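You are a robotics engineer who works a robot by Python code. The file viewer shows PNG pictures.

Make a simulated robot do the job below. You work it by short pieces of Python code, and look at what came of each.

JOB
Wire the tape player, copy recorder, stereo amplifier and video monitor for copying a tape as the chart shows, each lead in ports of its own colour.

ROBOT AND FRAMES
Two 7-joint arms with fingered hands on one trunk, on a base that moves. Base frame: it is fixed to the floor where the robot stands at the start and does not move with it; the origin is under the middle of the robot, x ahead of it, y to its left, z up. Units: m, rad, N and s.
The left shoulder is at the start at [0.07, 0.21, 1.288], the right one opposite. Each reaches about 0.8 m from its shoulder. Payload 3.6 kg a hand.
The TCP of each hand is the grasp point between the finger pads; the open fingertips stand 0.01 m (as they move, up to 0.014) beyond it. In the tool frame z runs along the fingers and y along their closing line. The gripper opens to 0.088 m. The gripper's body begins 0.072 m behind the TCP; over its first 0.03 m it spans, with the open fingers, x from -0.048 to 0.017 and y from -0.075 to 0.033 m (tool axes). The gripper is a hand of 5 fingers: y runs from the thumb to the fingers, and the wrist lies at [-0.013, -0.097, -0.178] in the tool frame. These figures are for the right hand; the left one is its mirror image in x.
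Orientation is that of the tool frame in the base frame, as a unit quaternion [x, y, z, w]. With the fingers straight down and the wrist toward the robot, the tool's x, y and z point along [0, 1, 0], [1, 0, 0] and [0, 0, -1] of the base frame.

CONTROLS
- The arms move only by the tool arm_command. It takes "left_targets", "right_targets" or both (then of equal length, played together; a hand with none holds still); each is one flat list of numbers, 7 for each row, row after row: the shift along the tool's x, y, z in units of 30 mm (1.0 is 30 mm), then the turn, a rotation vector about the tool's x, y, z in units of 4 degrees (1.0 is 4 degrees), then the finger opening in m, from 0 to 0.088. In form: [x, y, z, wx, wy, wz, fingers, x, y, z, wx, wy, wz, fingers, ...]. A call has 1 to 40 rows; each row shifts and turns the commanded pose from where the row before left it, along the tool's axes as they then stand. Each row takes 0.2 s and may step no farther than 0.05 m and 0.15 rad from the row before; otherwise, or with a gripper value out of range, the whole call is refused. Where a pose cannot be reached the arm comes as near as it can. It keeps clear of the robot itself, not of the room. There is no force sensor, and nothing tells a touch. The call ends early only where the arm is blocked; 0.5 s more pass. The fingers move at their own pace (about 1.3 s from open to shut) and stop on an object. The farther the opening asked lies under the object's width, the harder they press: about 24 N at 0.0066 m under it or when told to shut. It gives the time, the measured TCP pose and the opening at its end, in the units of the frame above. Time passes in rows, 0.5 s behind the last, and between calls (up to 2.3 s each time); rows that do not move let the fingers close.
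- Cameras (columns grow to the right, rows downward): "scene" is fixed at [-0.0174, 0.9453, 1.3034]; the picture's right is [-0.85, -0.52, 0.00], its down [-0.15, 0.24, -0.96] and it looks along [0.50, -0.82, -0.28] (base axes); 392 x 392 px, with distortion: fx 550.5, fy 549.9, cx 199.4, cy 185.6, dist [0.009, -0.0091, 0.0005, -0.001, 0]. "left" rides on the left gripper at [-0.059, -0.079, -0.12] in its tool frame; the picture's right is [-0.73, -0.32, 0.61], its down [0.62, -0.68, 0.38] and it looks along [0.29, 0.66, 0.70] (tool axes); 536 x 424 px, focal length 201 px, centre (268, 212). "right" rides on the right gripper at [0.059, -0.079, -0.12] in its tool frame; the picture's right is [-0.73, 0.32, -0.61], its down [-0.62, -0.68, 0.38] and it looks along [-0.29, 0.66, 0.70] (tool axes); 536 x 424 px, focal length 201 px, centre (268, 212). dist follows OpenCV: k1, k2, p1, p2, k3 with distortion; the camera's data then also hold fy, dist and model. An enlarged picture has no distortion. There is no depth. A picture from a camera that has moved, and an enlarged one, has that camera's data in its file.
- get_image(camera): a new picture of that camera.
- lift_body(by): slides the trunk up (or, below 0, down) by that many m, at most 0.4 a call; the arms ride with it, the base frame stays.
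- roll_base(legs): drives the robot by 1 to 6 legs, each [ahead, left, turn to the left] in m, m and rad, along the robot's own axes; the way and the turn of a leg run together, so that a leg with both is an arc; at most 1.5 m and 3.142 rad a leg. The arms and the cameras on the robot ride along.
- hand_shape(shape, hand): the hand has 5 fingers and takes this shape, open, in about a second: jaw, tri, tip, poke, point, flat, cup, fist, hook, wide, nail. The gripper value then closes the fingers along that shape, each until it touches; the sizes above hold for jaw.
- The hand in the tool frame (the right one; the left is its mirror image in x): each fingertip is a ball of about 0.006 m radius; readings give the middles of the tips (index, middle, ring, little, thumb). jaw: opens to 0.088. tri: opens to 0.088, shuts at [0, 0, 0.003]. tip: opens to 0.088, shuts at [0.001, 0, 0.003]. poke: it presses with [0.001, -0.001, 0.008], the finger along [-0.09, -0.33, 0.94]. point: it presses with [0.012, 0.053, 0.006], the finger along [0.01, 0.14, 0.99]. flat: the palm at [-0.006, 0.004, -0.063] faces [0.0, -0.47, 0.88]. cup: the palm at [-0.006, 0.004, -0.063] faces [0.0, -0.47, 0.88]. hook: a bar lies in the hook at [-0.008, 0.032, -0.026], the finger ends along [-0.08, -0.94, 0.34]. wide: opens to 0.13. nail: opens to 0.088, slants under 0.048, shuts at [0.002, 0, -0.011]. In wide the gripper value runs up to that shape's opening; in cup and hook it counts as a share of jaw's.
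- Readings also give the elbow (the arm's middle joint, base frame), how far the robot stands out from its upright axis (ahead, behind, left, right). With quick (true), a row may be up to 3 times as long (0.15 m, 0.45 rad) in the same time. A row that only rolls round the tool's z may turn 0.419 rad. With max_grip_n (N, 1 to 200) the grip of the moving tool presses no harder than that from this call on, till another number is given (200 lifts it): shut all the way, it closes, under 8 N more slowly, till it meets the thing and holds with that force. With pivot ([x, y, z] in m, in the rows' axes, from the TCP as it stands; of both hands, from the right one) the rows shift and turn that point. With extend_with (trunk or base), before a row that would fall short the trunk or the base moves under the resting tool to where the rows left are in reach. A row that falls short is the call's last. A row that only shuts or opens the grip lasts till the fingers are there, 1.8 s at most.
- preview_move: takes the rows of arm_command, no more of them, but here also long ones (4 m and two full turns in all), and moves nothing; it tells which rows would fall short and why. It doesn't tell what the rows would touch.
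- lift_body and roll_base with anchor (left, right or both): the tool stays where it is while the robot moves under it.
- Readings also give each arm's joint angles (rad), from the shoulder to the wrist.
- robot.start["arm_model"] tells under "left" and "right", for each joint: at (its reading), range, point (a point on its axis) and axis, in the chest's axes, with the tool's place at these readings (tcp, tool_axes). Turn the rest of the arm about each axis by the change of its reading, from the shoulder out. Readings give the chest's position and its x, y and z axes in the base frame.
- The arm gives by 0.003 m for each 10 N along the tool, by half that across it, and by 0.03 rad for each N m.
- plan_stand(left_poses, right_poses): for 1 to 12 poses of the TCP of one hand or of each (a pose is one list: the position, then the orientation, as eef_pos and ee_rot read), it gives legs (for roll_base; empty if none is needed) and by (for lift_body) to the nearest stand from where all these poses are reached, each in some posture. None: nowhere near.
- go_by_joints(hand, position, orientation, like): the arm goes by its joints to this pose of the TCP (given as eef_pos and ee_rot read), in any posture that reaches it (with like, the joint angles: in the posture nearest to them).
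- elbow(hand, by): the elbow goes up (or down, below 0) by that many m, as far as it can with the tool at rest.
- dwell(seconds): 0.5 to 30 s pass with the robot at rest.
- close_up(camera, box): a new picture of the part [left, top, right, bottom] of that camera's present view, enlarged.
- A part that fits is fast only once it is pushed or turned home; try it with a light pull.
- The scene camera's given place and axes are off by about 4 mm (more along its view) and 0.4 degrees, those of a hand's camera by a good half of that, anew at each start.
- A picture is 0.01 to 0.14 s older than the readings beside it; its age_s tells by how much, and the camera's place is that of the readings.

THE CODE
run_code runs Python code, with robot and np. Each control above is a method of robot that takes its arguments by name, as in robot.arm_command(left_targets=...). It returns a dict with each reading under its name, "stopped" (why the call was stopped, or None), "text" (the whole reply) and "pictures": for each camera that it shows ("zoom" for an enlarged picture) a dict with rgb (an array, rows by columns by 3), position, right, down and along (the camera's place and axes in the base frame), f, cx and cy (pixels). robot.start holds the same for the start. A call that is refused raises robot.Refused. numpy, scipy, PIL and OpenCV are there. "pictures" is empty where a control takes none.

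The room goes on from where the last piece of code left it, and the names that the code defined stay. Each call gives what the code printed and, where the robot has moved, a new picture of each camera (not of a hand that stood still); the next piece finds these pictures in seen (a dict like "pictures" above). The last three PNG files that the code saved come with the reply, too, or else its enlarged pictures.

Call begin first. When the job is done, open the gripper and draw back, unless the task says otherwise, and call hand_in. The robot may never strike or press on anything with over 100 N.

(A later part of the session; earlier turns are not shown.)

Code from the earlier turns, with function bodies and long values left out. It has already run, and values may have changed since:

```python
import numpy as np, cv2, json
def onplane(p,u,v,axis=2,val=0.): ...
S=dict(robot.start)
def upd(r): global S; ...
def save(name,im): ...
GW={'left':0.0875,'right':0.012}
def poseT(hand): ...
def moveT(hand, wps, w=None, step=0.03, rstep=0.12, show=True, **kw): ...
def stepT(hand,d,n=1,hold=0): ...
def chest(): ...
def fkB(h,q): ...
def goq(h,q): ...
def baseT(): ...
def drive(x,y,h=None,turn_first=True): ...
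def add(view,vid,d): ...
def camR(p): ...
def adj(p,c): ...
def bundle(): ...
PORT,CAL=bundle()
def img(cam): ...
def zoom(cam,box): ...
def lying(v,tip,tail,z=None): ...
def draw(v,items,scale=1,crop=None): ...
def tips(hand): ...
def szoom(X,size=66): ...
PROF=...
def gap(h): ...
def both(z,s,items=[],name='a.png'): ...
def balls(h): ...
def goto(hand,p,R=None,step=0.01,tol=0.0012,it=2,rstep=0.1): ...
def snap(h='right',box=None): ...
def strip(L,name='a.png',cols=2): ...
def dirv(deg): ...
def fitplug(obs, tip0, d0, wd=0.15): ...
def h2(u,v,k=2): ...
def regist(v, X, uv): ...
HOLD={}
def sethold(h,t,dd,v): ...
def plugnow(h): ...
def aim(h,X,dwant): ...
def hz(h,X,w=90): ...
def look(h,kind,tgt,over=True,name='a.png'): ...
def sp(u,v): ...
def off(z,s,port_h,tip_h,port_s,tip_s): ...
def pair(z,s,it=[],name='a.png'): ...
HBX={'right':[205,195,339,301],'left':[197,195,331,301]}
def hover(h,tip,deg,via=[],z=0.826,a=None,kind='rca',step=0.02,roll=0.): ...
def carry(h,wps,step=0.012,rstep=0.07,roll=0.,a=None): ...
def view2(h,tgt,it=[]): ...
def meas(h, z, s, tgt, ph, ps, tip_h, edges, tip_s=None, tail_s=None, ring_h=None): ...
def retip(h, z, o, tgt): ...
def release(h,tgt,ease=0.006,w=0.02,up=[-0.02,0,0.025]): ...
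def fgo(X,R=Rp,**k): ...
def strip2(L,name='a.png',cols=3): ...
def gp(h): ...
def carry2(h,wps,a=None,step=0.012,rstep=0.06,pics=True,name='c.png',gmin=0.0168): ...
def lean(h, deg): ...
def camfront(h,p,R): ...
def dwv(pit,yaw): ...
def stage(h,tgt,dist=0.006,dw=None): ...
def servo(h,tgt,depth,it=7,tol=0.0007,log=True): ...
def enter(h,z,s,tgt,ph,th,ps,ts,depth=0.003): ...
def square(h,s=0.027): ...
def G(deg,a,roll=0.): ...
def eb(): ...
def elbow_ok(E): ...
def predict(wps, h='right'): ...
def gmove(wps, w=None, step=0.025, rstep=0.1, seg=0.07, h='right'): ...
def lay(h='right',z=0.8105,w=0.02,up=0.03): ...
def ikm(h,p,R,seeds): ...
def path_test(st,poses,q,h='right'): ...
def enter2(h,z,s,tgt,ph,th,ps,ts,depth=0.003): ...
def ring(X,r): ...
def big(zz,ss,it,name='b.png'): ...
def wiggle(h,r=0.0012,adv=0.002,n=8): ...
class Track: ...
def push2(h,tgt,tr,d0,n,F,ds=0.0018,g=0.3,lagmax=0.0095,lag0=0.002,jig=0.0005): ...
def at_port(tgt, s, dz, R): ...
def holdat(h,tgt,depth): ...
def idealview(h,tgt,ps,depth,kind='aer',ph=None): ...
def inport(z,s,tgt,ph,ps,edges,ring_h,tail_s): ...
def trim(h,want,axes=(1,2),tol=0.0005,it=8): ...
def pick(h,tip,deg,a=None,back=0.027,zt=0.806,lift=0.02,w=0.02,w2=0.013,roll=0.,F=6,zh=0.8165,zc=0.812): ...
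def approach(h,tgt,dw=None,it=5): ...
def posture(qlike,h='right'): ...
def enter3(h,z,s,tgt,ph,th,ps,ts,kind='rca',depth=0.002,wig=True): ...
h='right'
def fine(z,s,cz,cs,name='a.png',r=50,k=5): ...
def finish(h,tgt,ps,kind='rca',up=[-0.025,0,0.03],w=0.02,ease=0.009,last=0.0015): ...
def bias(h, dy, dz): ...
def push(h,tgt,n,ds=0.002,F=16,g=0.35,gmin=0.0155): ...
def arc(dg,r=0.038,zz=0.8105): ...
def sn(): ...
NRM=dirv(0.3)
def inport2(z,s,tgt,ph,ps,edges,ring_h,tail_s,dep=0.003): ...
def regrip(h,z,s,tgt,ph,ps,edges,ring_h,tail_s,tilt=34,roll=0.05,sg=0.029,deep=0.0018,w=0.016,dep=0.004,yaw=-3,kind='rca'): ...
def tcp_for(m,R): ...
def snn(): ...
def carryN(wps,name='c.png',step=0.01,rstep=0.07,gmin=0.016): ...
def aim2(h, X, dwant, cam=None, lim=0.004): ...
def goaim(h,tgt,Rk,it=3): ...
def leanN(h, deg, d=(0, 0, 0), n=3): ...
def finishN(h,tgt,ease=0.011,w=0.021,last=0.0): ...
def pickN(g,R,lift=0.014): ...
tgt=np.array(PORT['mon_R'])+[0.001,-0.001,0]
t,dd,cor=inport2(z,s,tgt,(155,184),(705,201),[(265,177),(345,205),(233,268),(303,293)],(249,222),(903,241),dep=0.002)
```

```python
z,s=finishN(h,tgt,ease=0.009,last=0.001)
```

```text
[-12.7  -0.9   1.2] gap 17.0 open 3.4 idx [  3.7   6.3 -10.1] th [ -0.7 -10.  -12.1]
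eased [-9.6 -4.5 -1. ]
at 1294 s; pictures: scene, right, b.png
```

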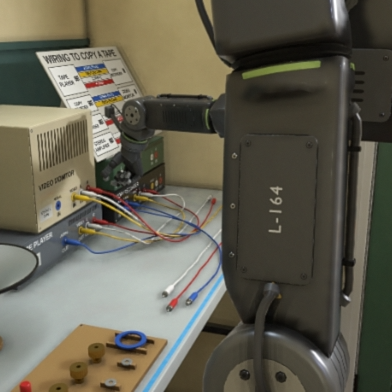

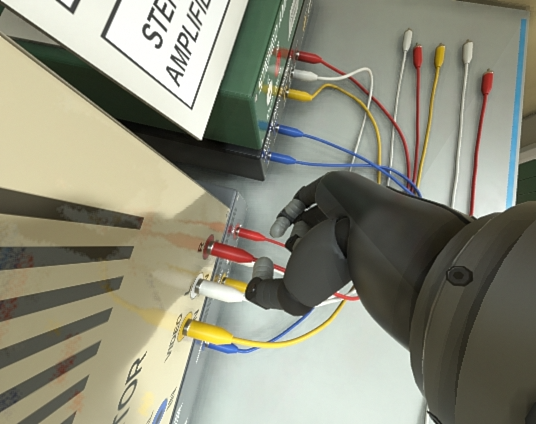

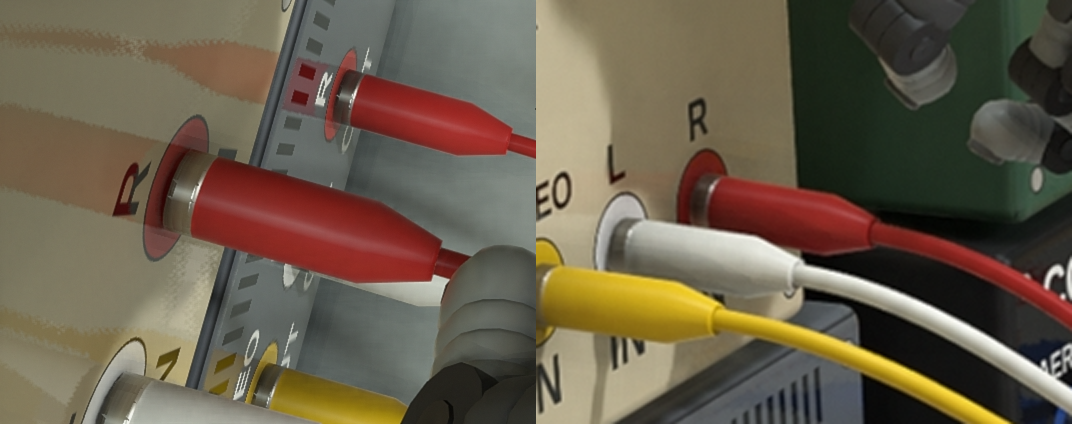

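```python
GW[h]=0.024
gmove([((0.72,-0.14,0.97),G(10,33,0.3)),((0.62,-0.04,0.94),G(40,32,0.0))])
upd(robot.lift_body(by=-0.03,anchor='right'))
wp=[((0.53,0.0,0.88),G(65,33,0))]
predict(wp);gmove(wp)
v=img(h);save('a.png',cv2.resize(v['rgb'],None,fx=2,fy=2,interpolation=cv2.INTER_CUBIC));print(S['chest'] if 'chest' in S else '', chest()[0])
```

```text
at [ 0.6199 -0.0418  0.9398] [-0.1 -1.8 -0.2] [ 0.2  0.1 -0. ] elbow [ 0.2083 -0.1298  1.1584] [-0.391, 0.857, -0.145, 2.021, 0.028, -0.822, 1.799]
  pred [0.53 0.   0.88] q [-0.71  1.   -0.13  2.03 -0.03 -0.35  1.71] err 0.000 elbow [ 0.17 -0.16  1.18] 
at [0.5311 0.     0.8803] [1.1 0.  0.3] [ 0.1 -0.2 -0.4] elbow [ 0.1678 -0.1552  1.1729] [-0.714, 0.977, -0.113, 2.035, -0.026, -0.354, 1.684]
 [0.1282 0.3439 1.3254]
at 1303 s; pictures: scene, right, left, a.png
```

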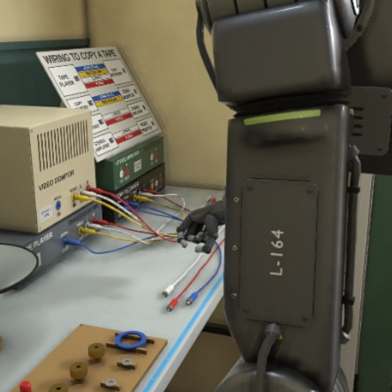

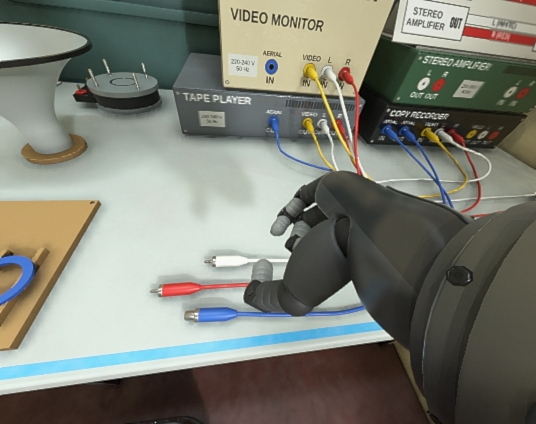

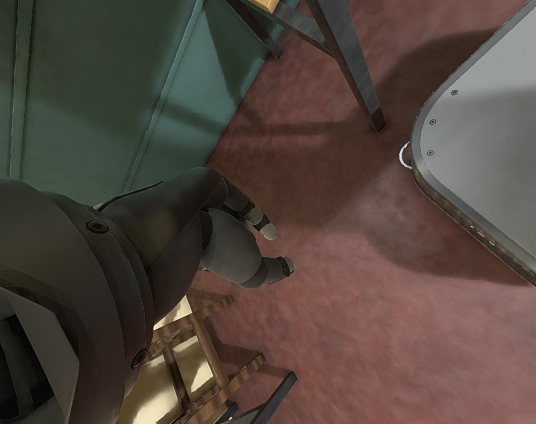

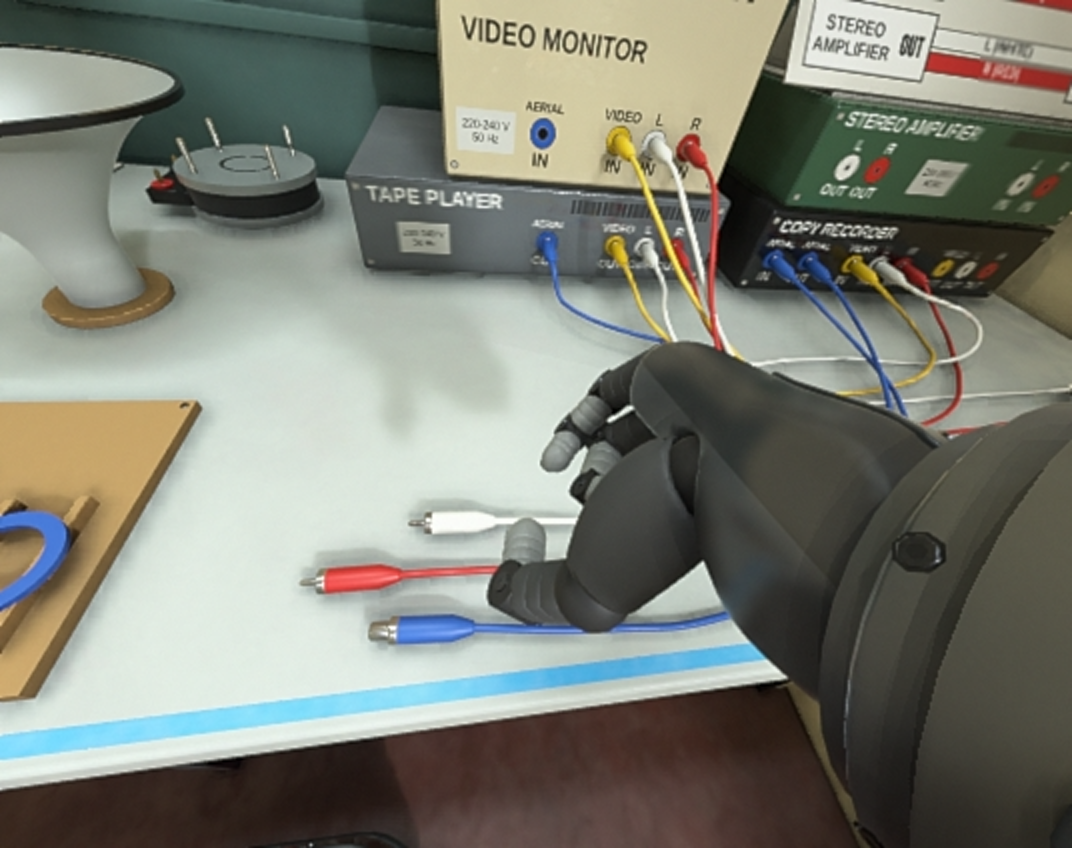

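```python
a,b,d=lying(v,(184.5,315.5),(237,314))
ar,br,dr=lying(v,(150.5,291.5),(201,287.5))
aw,bw,dw_=lying(v,(204,261.5),(248,260.5))
print(PROF)
g=a-d*0.028;n=np.array([d[1],-d[0],0]);print(g,(onplane(v,240,285,2,0.802)-g)@n,(onplane(v,240,285,2,0.802)-g)@d,(br-g)@n,(br-g)@d)
```

```text
tip [0.5103 0.0679 0.8065] tail [0.5076 0.0205 0.8065] len 0.0475 dir deg 86.7
tip [0.5347 0.1029 0.8065] tail [0.5352 0.0559 0.8065] len 0.0469 dir deg 90.7
tip [0.564  0.0557 0.8065] tail [0.5626 0.0076 0.8065] len 0.0481 dir deg 88.3
{'rca': [(0.0, 0.0008), (0.0015, 0.0016), (0.009, 0.0016), (0.009, 0.0057), (0.013, 0.0057), (0.013, 0.006), (0.037, 0.006), (0.047, 0.003)], 'aer': [(0.0, 0.0034), (0.0012, 0.0046), (0.009, 0.0046), (0.009, 0.0059), (0.013, 0.0059), (0.013, 0.006), (0.037, 0.006), (0.047, 0.003)]}
[0.5087 0.0399 0.8065] 0.029451455382322234 -0.021228391787044987 0.02557738881501728 0.01748287666197602
at 1303 s; pictures: none, as the robot has not moved
```

```python
deg=np.degrees(np.arctan2(d[1],d[0]));R=G(deg,36);GW[h]=0.022
p=tcp_for([g[0],g[1],0.826],R)
predict([(p+[0,0,0.03],R),(p,R)])
gmove([(p+[0,0,0.03],R)])
goto(h,p,R)
z=zoom(h,HBX[h]);save('a.png',draw(z,[('aer',a,d)]));print(tips(h))
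```

```text
pred [0.509 0.045 0.846] q [-0.41  1.13 -0.55  1.86  0.02 -0.02  1.57] err 0.000 elbow [ 0.22 -0.17  1.18] 
  pred [0.509 0.045 0.816] q [-0.34  1.06 -0.62  1.74 -0.    0.03  1.55] err 0.000 elbow [ 0.23 -0.16  1.16] 
at [0.5072 0.0463 0.8448] [-1.8  1.5 -1.1] [-0.2  0.3  0.2] elbow [ 0.2262 -0.175   1.1838] [-0.421, 1.129, -0.543, 1.864, 0.03, -0.033, 1.56]
right at [0.5092 0.0453 0.8151] err [ 0.3  0.5 -0.8] [-0.2  0.3  0.2] [-0.335, 1.063, -0.63, 1.744, 0.019, 0.021, 1.534]
(array([0.5258, 0.0403, 0.8239]), array([0.4915, 0.0408, 0.8263]))
at 1307 s; pictures: scene, right, a.png
```

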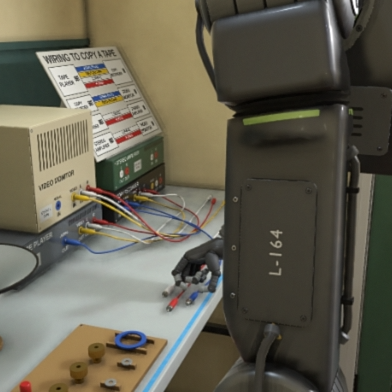

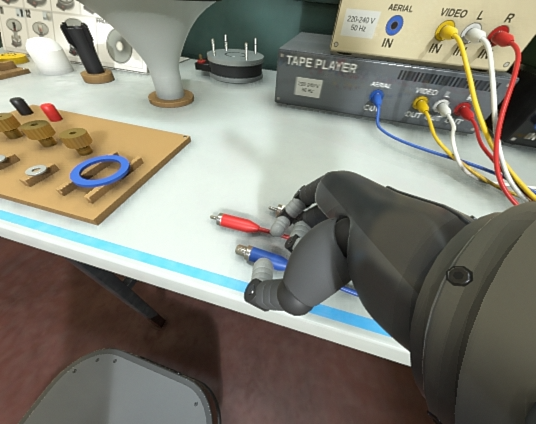

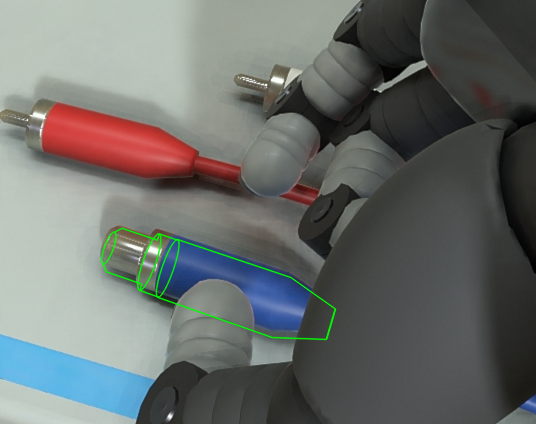

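```python
g=g+[0.0003,0,0]
pickN(g,R)
```

```text
right at [0.5102 0.0449 0.8041] err [0.9 0.1 0.7] [ 0.2 -0.2 -0.3] [-0.328, 1.023, -0.63, 1.693, 0.009, 0.047, 1.518]
[[0.5265 0.0394 0.8068]
 [0.492  0.04   0.809 ]]
gap 19.8 open 6.0 idx [  2.5   7.6 -10.3] th [  3.  -12.1 -12.6]
gap 19.6 open 5.3 idx [  2.8   7.5 -10. ] th [  2.1 -12.1 -11. ]
gap 19.2 open 5.7 idx [  2.8   7.1 -10.4] th [  2.1 -12.1 -11. ]
at 1313 s; pictures: scene, right, a.png
```

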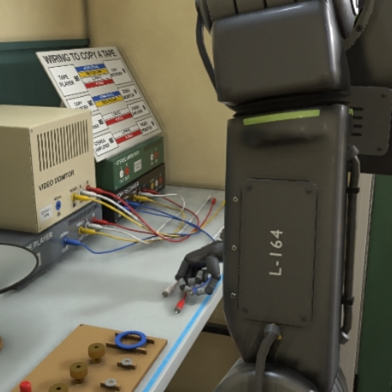

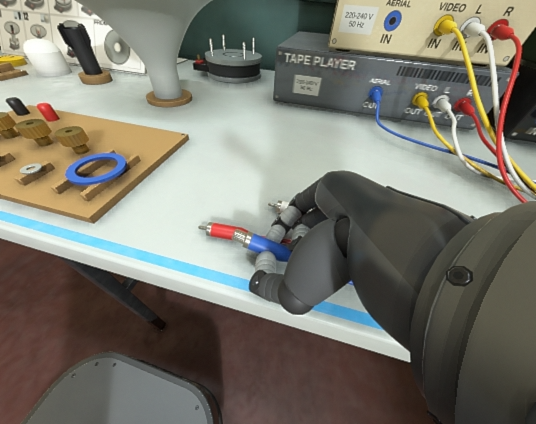

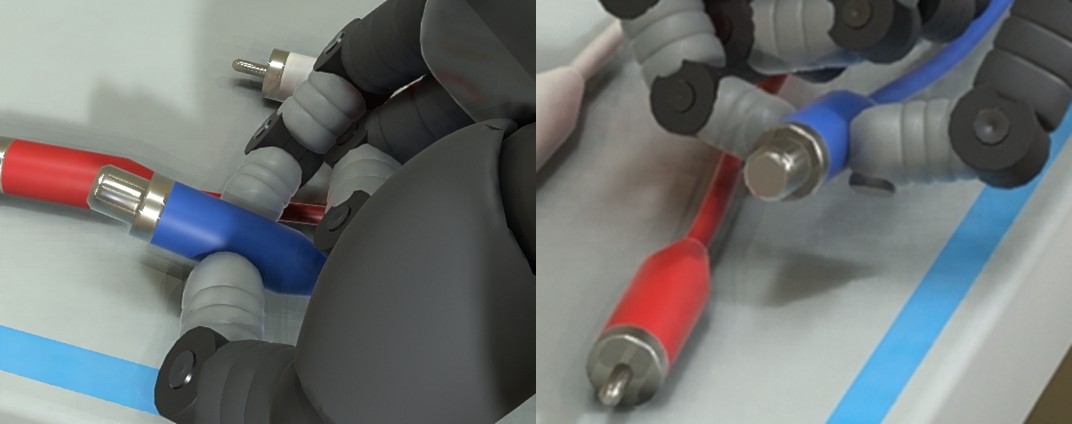

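```python
tgt=np.array(PORT['mon_A'])+[0.0005,-0.0005,0]
ok=carryN([((0.52,0.04,0.86),80,36,0),((0.59,0.03,0.90),58,36,0.0),((0.66,0.0,0.925),35,36,0.1)])
if ok:
    upd(robot.lift_body(by=0.025,anchor='right'));print(gap(h))
    ok=carryN([((0.73,-0.03,0.935),12,36,0.2),((0.775,-0.04,0.93),0,36,0.25),((0.792,-0.04,0.928),0,36,0.25)],name='b.png')
z=hz(h,np.mean(tips(h),0)+[0.028,0,0]);s=szoom(tgt+[-0.02,0,0]);pair(z,s,[('pt',tgt)]);print(camfront(h,*poseT(h)))
```

```text
[0.516  0.0413 0.8606] 80 gap 19.1 open 5.7 idx [  2.8   7.1 -10.4] th [  2.6 -11.9 -12.1] [-0.513, 1.042, -0.398, 1.908, 0.044, -0.138, 1.539]
[0.5899 0.0317 0.902 ] 58 gap 19.1 open 5.7 idx [  2.8   7.1 -10.4] th [  2.6 -11.9 -12.1] [-0.412, 0.88, -0.284, 2.019, 0.019, -0.56, 1.696]
[0.6581 0.0012 0.9239] 35 gap 19.8 open 5.8 idx [  3.5   8.4 -10.3] th [  0.6 -11.2 -11.3] [-0.176, 0.709, -0.25, 1.972, 0.052, -0.967, 1.805]
gap 21.0 open 5.7 idx [  3.5   8.4 -10.3] th [  0.7 -12.2 -13.3]
[ 0.7306 -0.0296  0.936 ] 12 gap 20.4 open 5.3 idx [  3.5   8.4 -10.3] th [  2.  -11.8 -12.4] [0.101, 0.471, -0.222, 1.674, -0.049, -1.166, 1.953]
[ 0.7756 -0.0372  0.9316] 0 gap 20.4 open 5.3 idx [  3.5   8.4 -10.3] th [  2.  -11.8 -12.4] [0.281, 0.34, -0.208, 1.438, -0.162, -1.213, 2.066]
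[ 0.7902 -0.0374  0.9289] 0 gap 20.4 open 5.3 idx [  3.5   8.4 -10.3] th [  2.  -11.8 -12.4] [0.337, 0.325, -0.211, 1.354, -0.157, -1.185, 2.056]
0.7872693993459943
at 1325 s; pictures: scene, right, left, c.png, b.png, a.png
```

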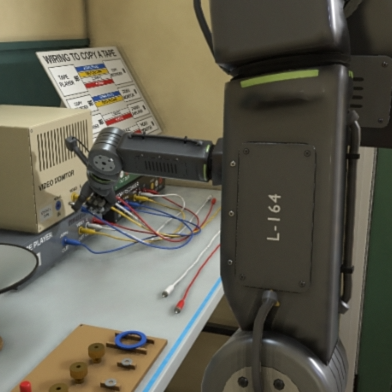

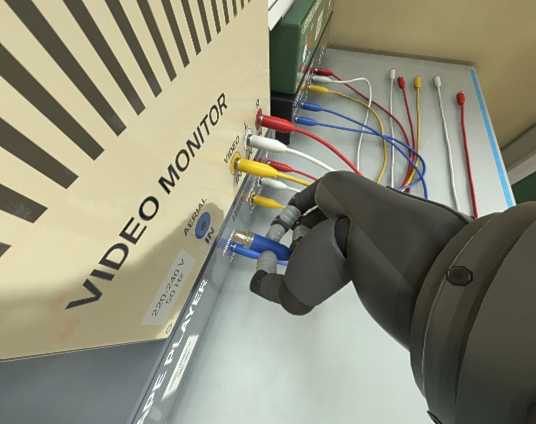

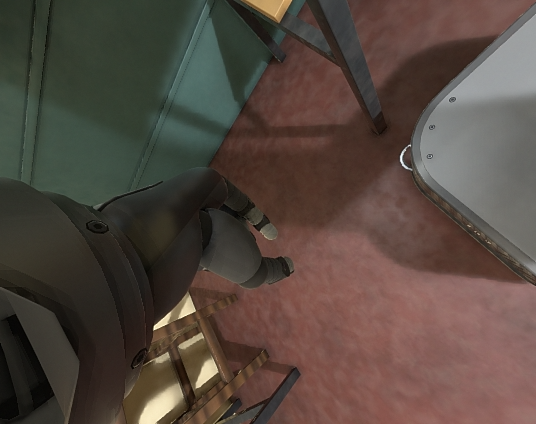

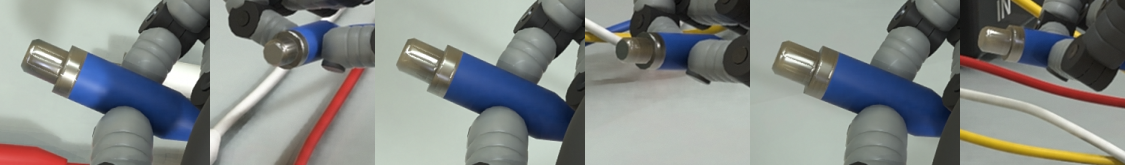

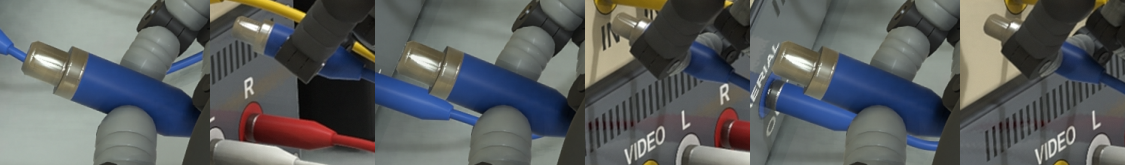

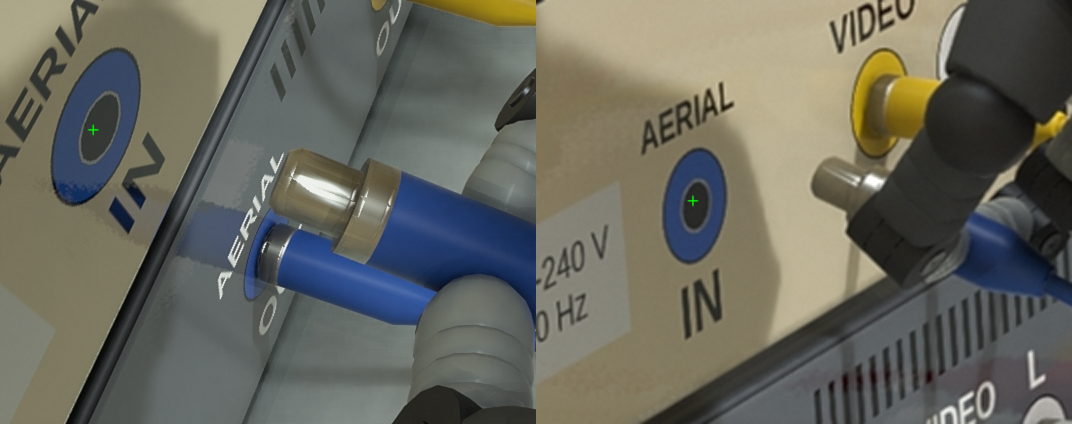

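```python
zz,ss,t,dd=meas(h,z,s,tgt,(99,127),(695,206),(279,178),[(401,173),(470,199),(372,261),(430,288)],tip_s=(818,176),tail_s=(1055,286),ring_h=(388,217))
pair(zz,ss,[('aer',t,dd)])
pk,Rk,k=aim2(h,tgt,NRM,lim=0.006);print(pk,k,np.degrees(np.arcsin(Rk[0,2])),Rk)
```

```text
tip [ 0.8157 -0.0383  0.9385] yaw 4.3 pitch 20.7 maxres 2.3
offset [28.6 -2.1 -9.2] axis-mid [ 0.2 -2.8  0. ]
[ 0.8214 -0.0362  0.9113] 14 30.916785451674254 [[ 0.8449 -0.1488  0.5138]
 [-0.2405 -0.9636  0.1164]
 [ 0.4778 -0.2219 -0.85  ]]
at 1325 s; pictures: a.png
```

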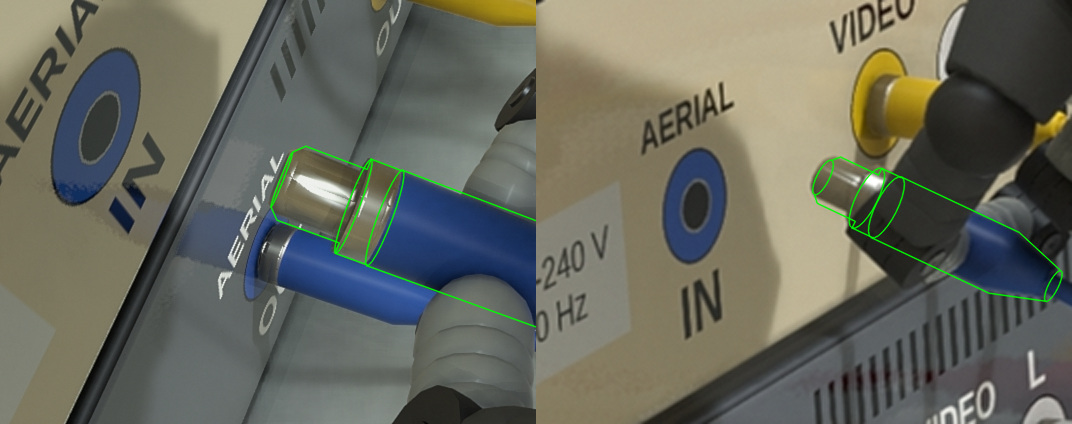

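```python
z,s=goaim(h,tgt,Rk)
```

```text
cam at touch 0.8364489976727076
 off [3.3 0.4 0.9] off [3.2 0.3 0.9] off [ 2.5  0.6 -0.6]
pred off [ 2.5  0.6 -0.6] gap 19.3 open 5.6 idx [ 3.1  6.9 -9.7] th [  2.9 -12.3 -11.3]
at 1328 s; pictures: scene, right, a.png
```

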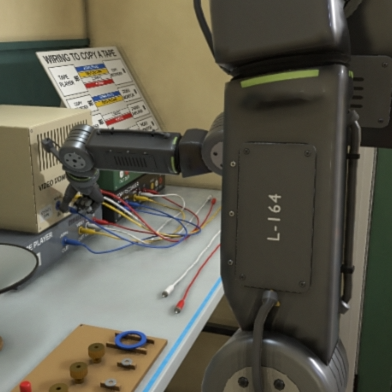

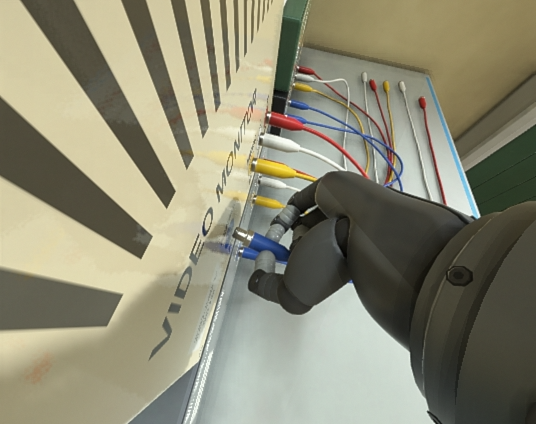

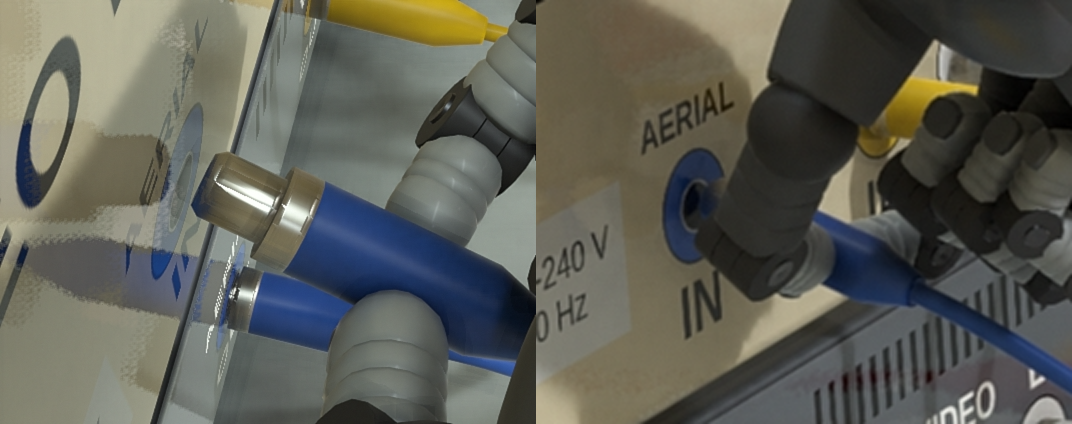

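```python
zz,ss,t,dd=meas(h,z,s,tgt,(181,191),(695,206),(204,183),[(325,183),(390,213),(289,272),(345,300)],tip_s=(705,198),tail_s=(915,291),ring_h=(307,228))
pair(zz,ss,[('aer',t,dd)]);print(camfront(h,*poseT(h)))
pk,Rk,k=aim2(h,tgt,NRM,lim=0.004);print(pk,k,np.degrees(np.arcsin(Rk[0,2])),Rk)
fine(z,s,(200,190),(705,203),name='b.png')
```

```text
tip [ 0.8417 -0.0416  0.9308] yaw -6.5 pitch 13.6 maxres 1.8
offset [ 2.5  1.1 -1.6] axis-mid [-0.6 -2.5  1.4]
0.8351105540250161
[ 0.8204 -0.0378  0.9112] 12 27.922459938622183 [[ 0.8795 -0.0845  0.4683]
 [-0.1639 -0.9777  0.1314]
 [ 0.4467 -0.1923 -0.8738]]
at 1328 s; pictures: a.png, b.png
```

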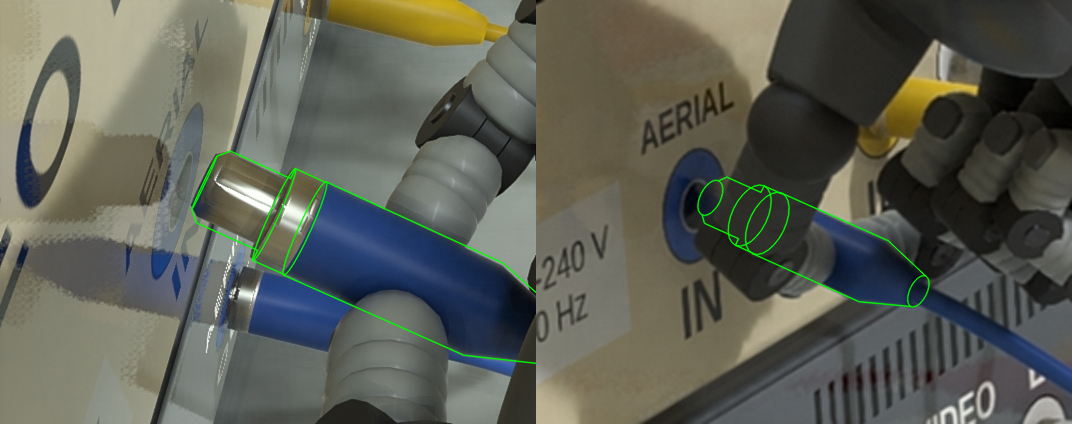

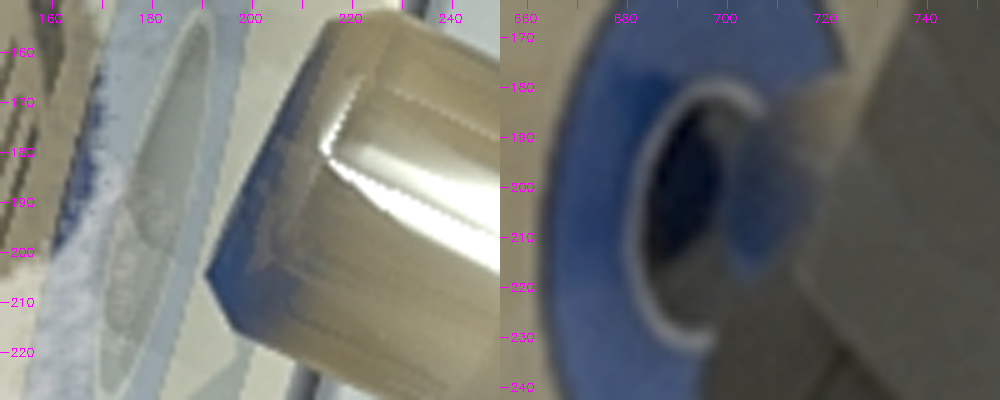

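```python
p1=tgt-NRM*0.005-Rk@HOLD[h][0]
moveT(h,[(p1,Rk)],step=0.004,rstep=0.04,show=False)
servo(h,tgt,-0.003,it=4)
z,s=view2(h,tgt);print(camfront(h,*poseT(h)))
```

```text
off [ 2.5 -1.1  0.9] off [ 2.5 -1.1  0.8] off [2.1 0.4 0.7] off [ 3.9  1.2 -0.9]
pred off [ 3.9  1.2 -0.9] gap 19.3 open 5.6 idx [ 3.1  6.9 -9.7] th [  2.9 -12.3 -11.3]
0.8338477758715476
at 1332 s; pictures: scene, right, a.png
```

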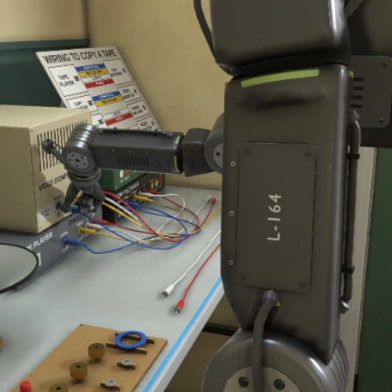

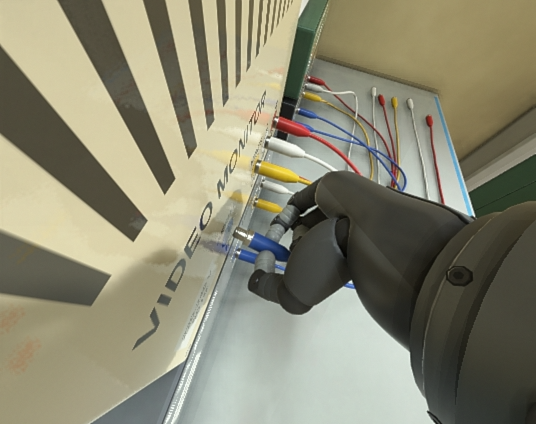

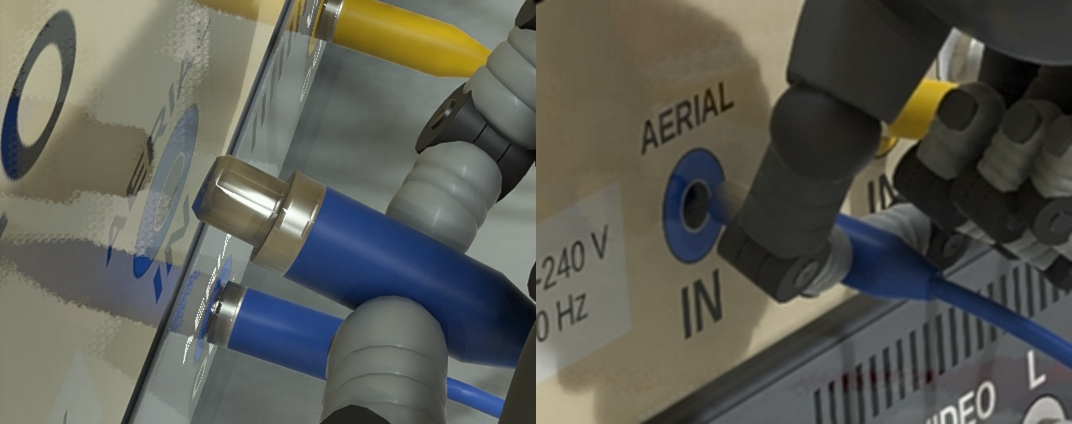

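```python
zz,ss,t,dd=meas(h,z,s,tgt,(168,191),(695,206),(205,186),[(327,187),(386,216),(287,276),(345,306)],tip_s=None,tail_s=(934,286),ring_h=(307,232))
pair(zz,ss,[('aer',t,dd)])
fine(z,s,(192,190),(710,203),name='b.png')
```

```text
tip [ 0.8403 -0.0428  0.9293] yaw -3.8 pitch 11.6 maxres 1.3
offset [ 3.9  2.3 -0. ] axis-mid [-0.4 -2.7  1. ]
at 1332 s; pictures: a.png, b.png
```

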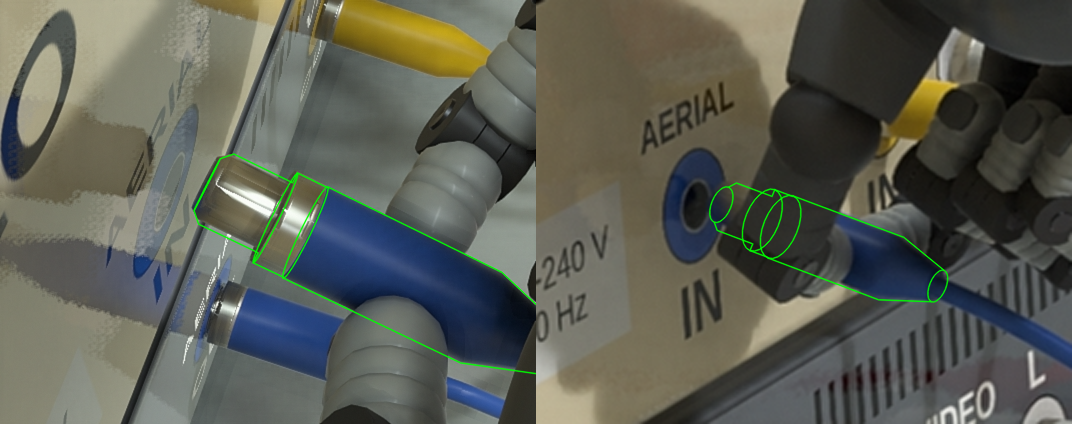

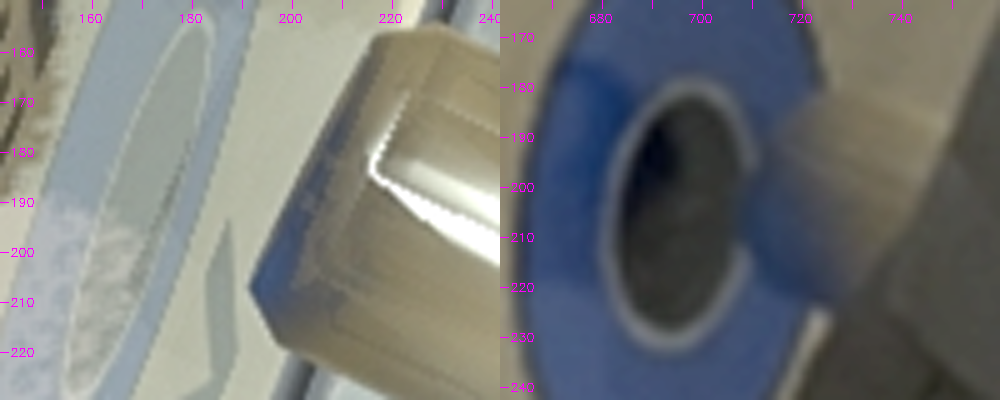

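```python
z,s=enter3(h,z,s,tgt,(169,191),(205.5,183.5),(695,206),(718,204),'aer',depth=0.0025,wig=False);print(camfront(h,*poseT(h)))
```

```text
port [ 0.8443 -0.0406  0.9281] [0.0003, 0.0003] tip [ 0.8407 -0.0428  0.9282] [0.0002, 0.0002] offset mm [ 3.6  2.2 -0.1]
 off [ 2.7  1.1 -0.2] off [1.5 0.3 0.1]
[-0.1  0.2  1.1]
gap 18.6 open 5.5 idx [ 3.1  6.9 -9.7] th [  2.2 -11.5 -12.1] [ 0.8202 -0.037   0.9107]
0.837483918909468
at 1334 s; pictures: scene, right, a.png
```

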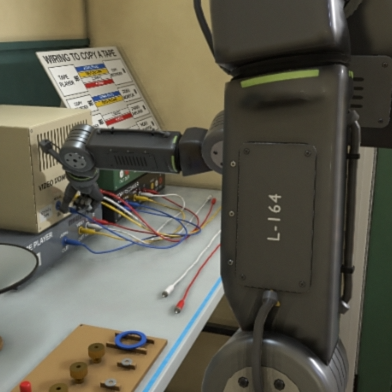

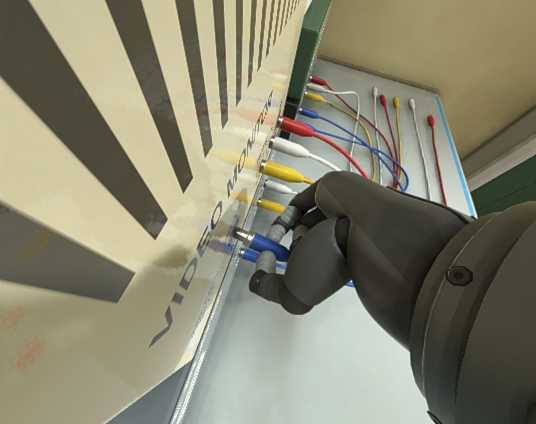

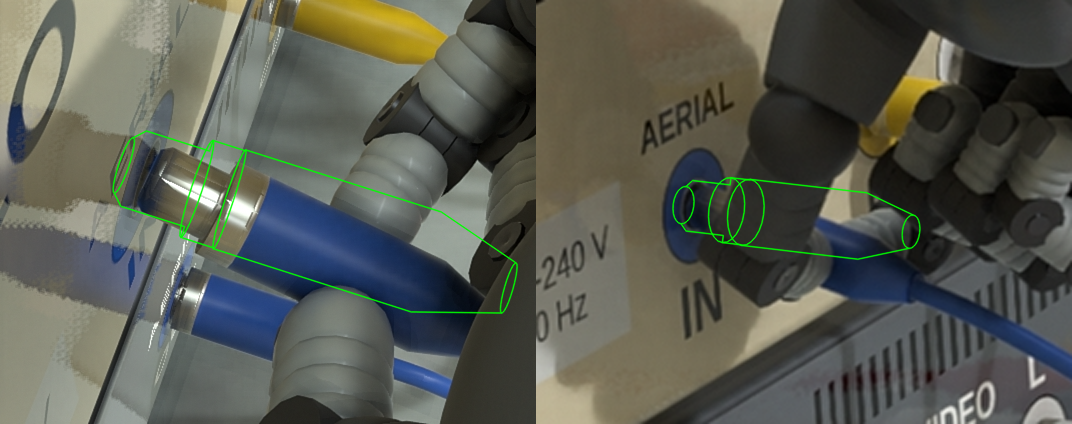

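```python
stepT(h,[0.0008,-0.0005,0.002],n=2,hold=1);print(np.round((tgt-plugnow(h)[0])*1000,1),gap(h))
stepT(h,[0.0005,-0.001,0.002],n=2,hold=1);print(np.round((tgt-plugnow(h)[0])*1000,1),gap(h))
z,s=idealview(h,tgt,(695,206),0.0015,'aer');print(camfront(h,*poseT(h)))
```

```text
[-0.8  0.5 -0.5] gap 18.6 open 5.5 idx [ 3.1  6.9 -9.7] th [  2.2 -11.5 -12.1]
[-2.8  1.4 -2.9] gap 18.6 open 5.5 idx [ 3.1  6.9 -9.7] th [  2.2 -11.5 -12.1]
gap 18.6 open 5.5 idx [ 3.1  6.9 -9.7] th [  2.2 -11.5 -12.1] [ 0.8229 -0.0382  0.9147]
0.8401831915742524
at 1335 s; pictures: scene, right, a.png
```

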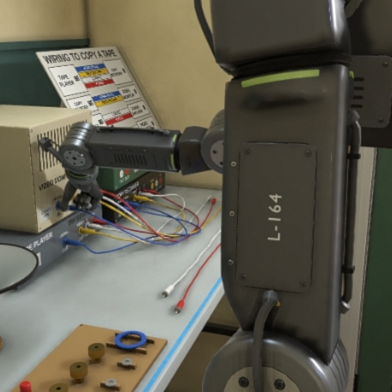

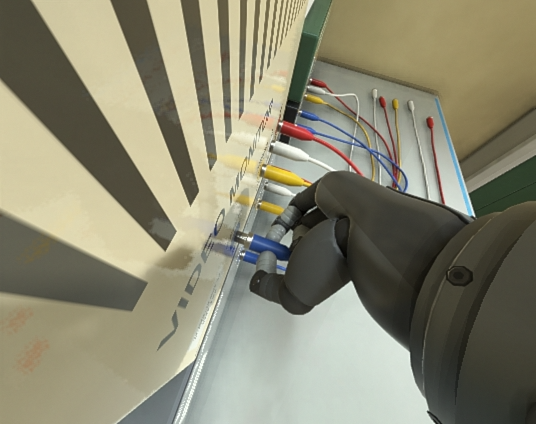

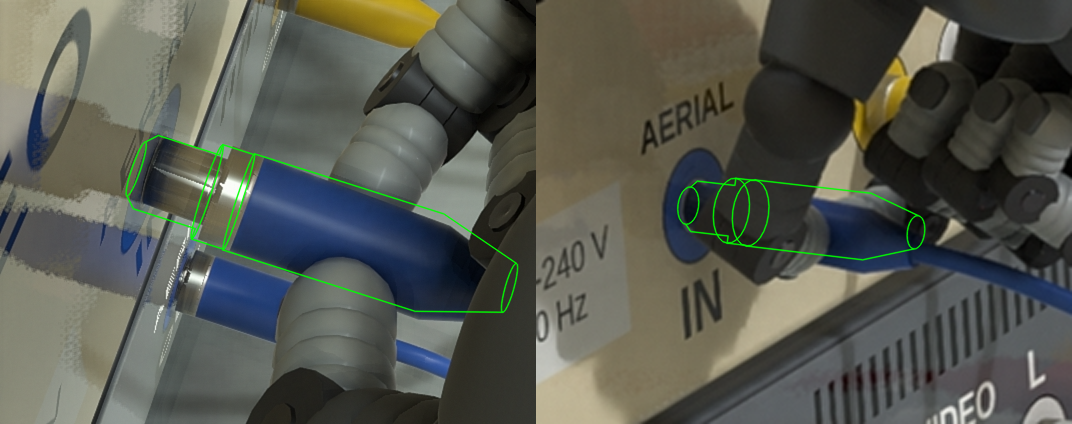

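```python
leanN(h,6,[0.0012,-0.0003,0.0014])
holdat(h,tgt,0.0025)
push(h,tgt,1,ds=0.002,F=14)
z,s=idealview(h,tgt,(695,206),0.004,'aer');print(camfront(h,*poseT(h)))
```

```text
tilt 34.21123522998345 cam 0.8279127779799468 gap 18.9 open 4.2 idx [ 3.1  6.9 -9.7] th [  1.8 -11.7 -12.5]
F 14 gap 16.8 open 4.1 
 off [-2.3  0.9  2.3] gap 18.5 open 4.1 
gap 18.5 open 4.1 idx [ 4.6  7.4 -9.9] th [ -0.2 -10.3 -12. ] [ 0.8245 -0.0395  0.9149]
0.827578674800206
at 1337 s; pictures: scene, right, a.png
```

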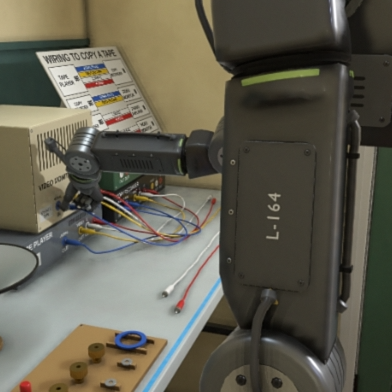

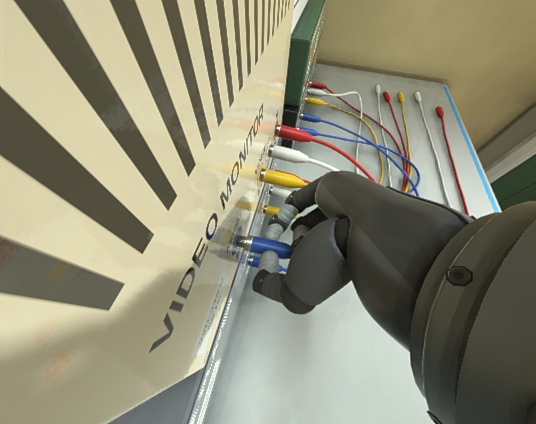

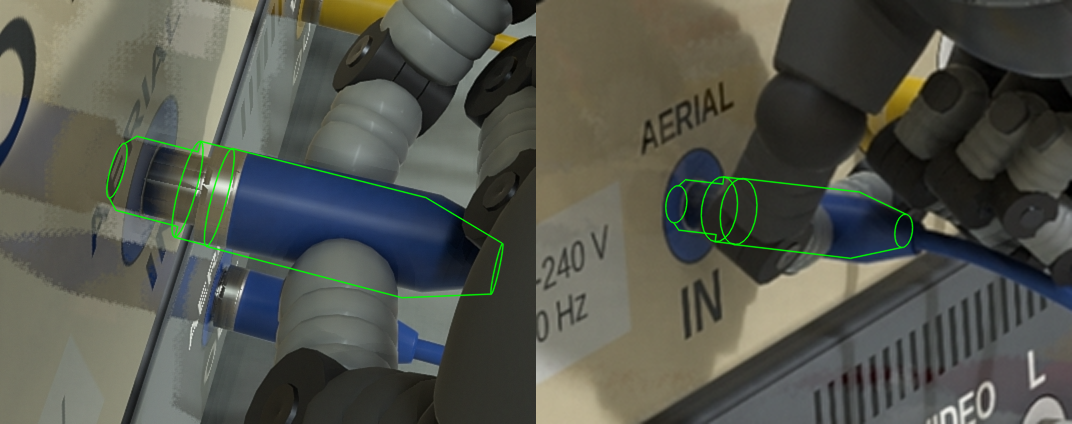

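```python
holdat(h,tgt,0.0023);bias(h,0.0008,0.001)
push(h,tgt,3,ds=0.002,F=17,g=0.5)
z,s=idealview(h,tgt,(695,206),0.009,'aer');print(camfront(h,*poseT(h)))
```

```text
F 17 gap 17.6 open 3.9 
 off [-3.4 -0.  -0. ] gap 17.6 open 3.3 
 off [-4.9  1.2 -1.9] gap 17.0 open 3.5 
 off [-5.4  0.7 -0.5] gap 17.0 open 3.5 
gap 17.0 open 3.5 idx [ 2.8  6.9 -9.8] th [ -0.5  -9.7 -11.3] [ 0.8276 -0.0395  0.9164]
0.8304813551697701
at 1340 s; pictures: scene, a.png
```

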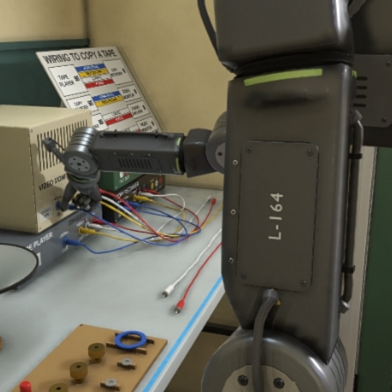

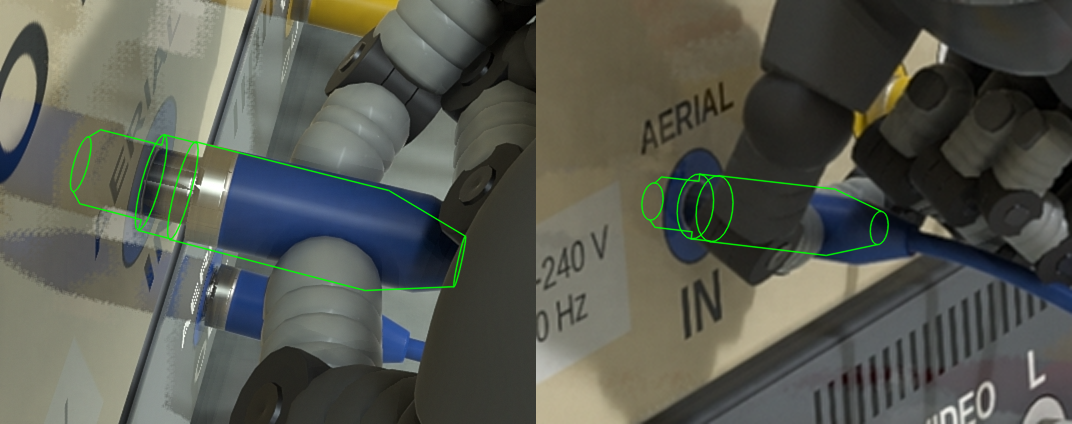

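```python
bias(h,0.0005,0.0005)
push(h,tgt,3,ds=0.002,F=None,g=0.5,gmin=0.015)
z,s=idealview(h,tgt,(695,206),0.009,'aer');print(camfront(h,*poseT(h)))
```

```text
off [-6.4  2.3 -0.9] gap 17.0 open 3.6 
 off [-7.3  0.1 -0.5] gap 18.0 open 4.1 
 off [-8.9  0.6 -0. ] gap 18.0 open 4.1 
gap 18.0 open 4.1 idx [ 2.8  6.9 -9.8] th [ -2.2 -10.1 -12.9] [ 0.8311 -0.0388  0.9164]
0.8340304919665034
at 1341 s; pictures: scene, right, a.png
```

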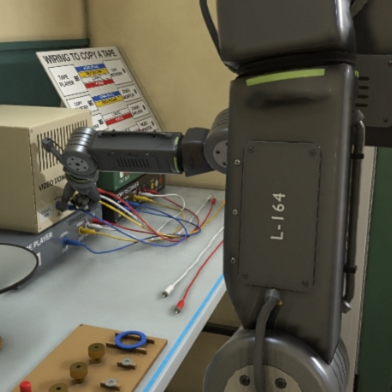

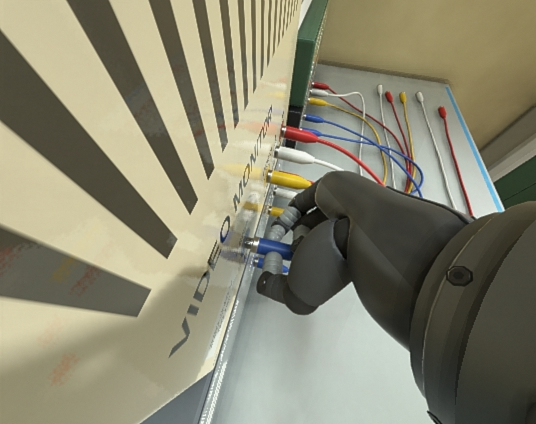

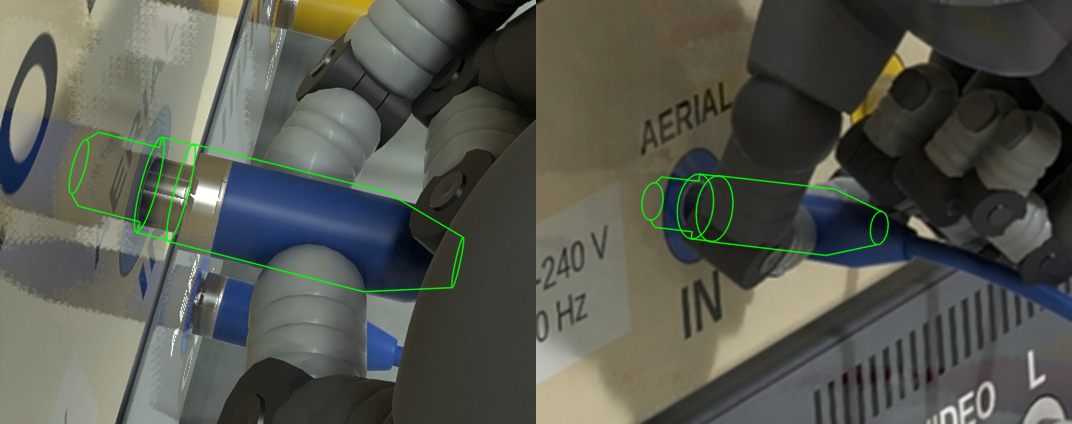

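```python
bias(h,0.0,0.0013)
stepT(h,[0.0,0.0,0.0013],n=1,hold=1)
push(h,tgt,2,ds=0.002,F=19,g=0.5,gmin=0.015)
z,s=idealview(h,tgt,(695,206),0.009,'aer');print(camfront(h,*poseT(h)))
```

```text
F 19 gap 17.4 open 4.2 
 off [-10.4   1.2   0.1] gap 17.4 open 4.4 
 off [-12.    1.6   1.2] gap 17.5 open 4.4 
gap 17.5 open 4.4 idx [ 2.8  6.9 -9.8] th [ -4.1  -8.8 -13.1] [ 0.8342 -0.0397  0.9165]
0.8372872529985914
at 1343 s; pictures: scene, right, a.png
```

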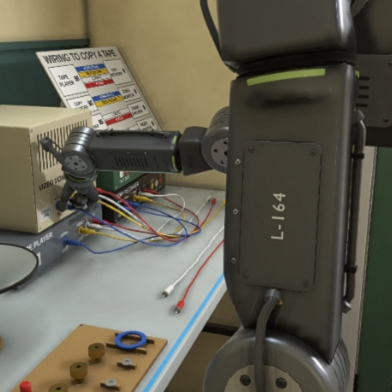

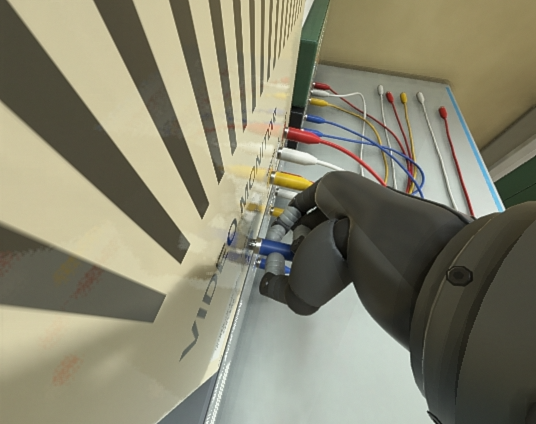

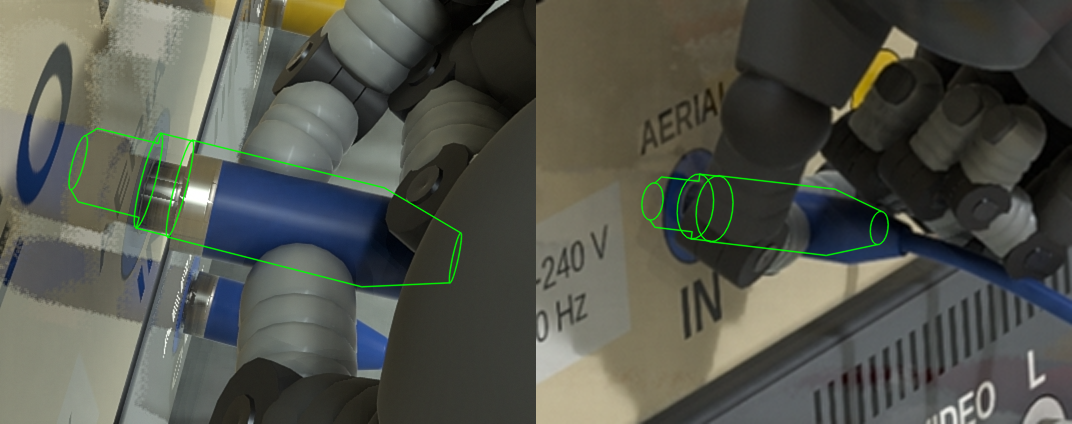

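```python
save('b.png',cv2.resize(np.ascontiguousarray(z['rgb'][80:320,80:420]),None,fx=3,fy=3,interpolation=cv2.INTER_CUBIC))
t,dd,cor=inport2(z,s,tgt,(144,193),(695,206),[(223,160),(340,183),(205,256),(245,266)],(214,208),(903,243),dep=0.0055)
pair(regist(z,tgt,(144,193)),regist(s,tgt,sp(695,206)),[('aer',t,dd)])
```

```text
tip [ 0.8492 -0.04    0.93  ] yaw 4.2 pitch 4.8 maxres 2.5
depth 5.0 s 22.1 move hand dy dz [1.1 1.4]
at 1343 s; pictures: b.png, a.png
```

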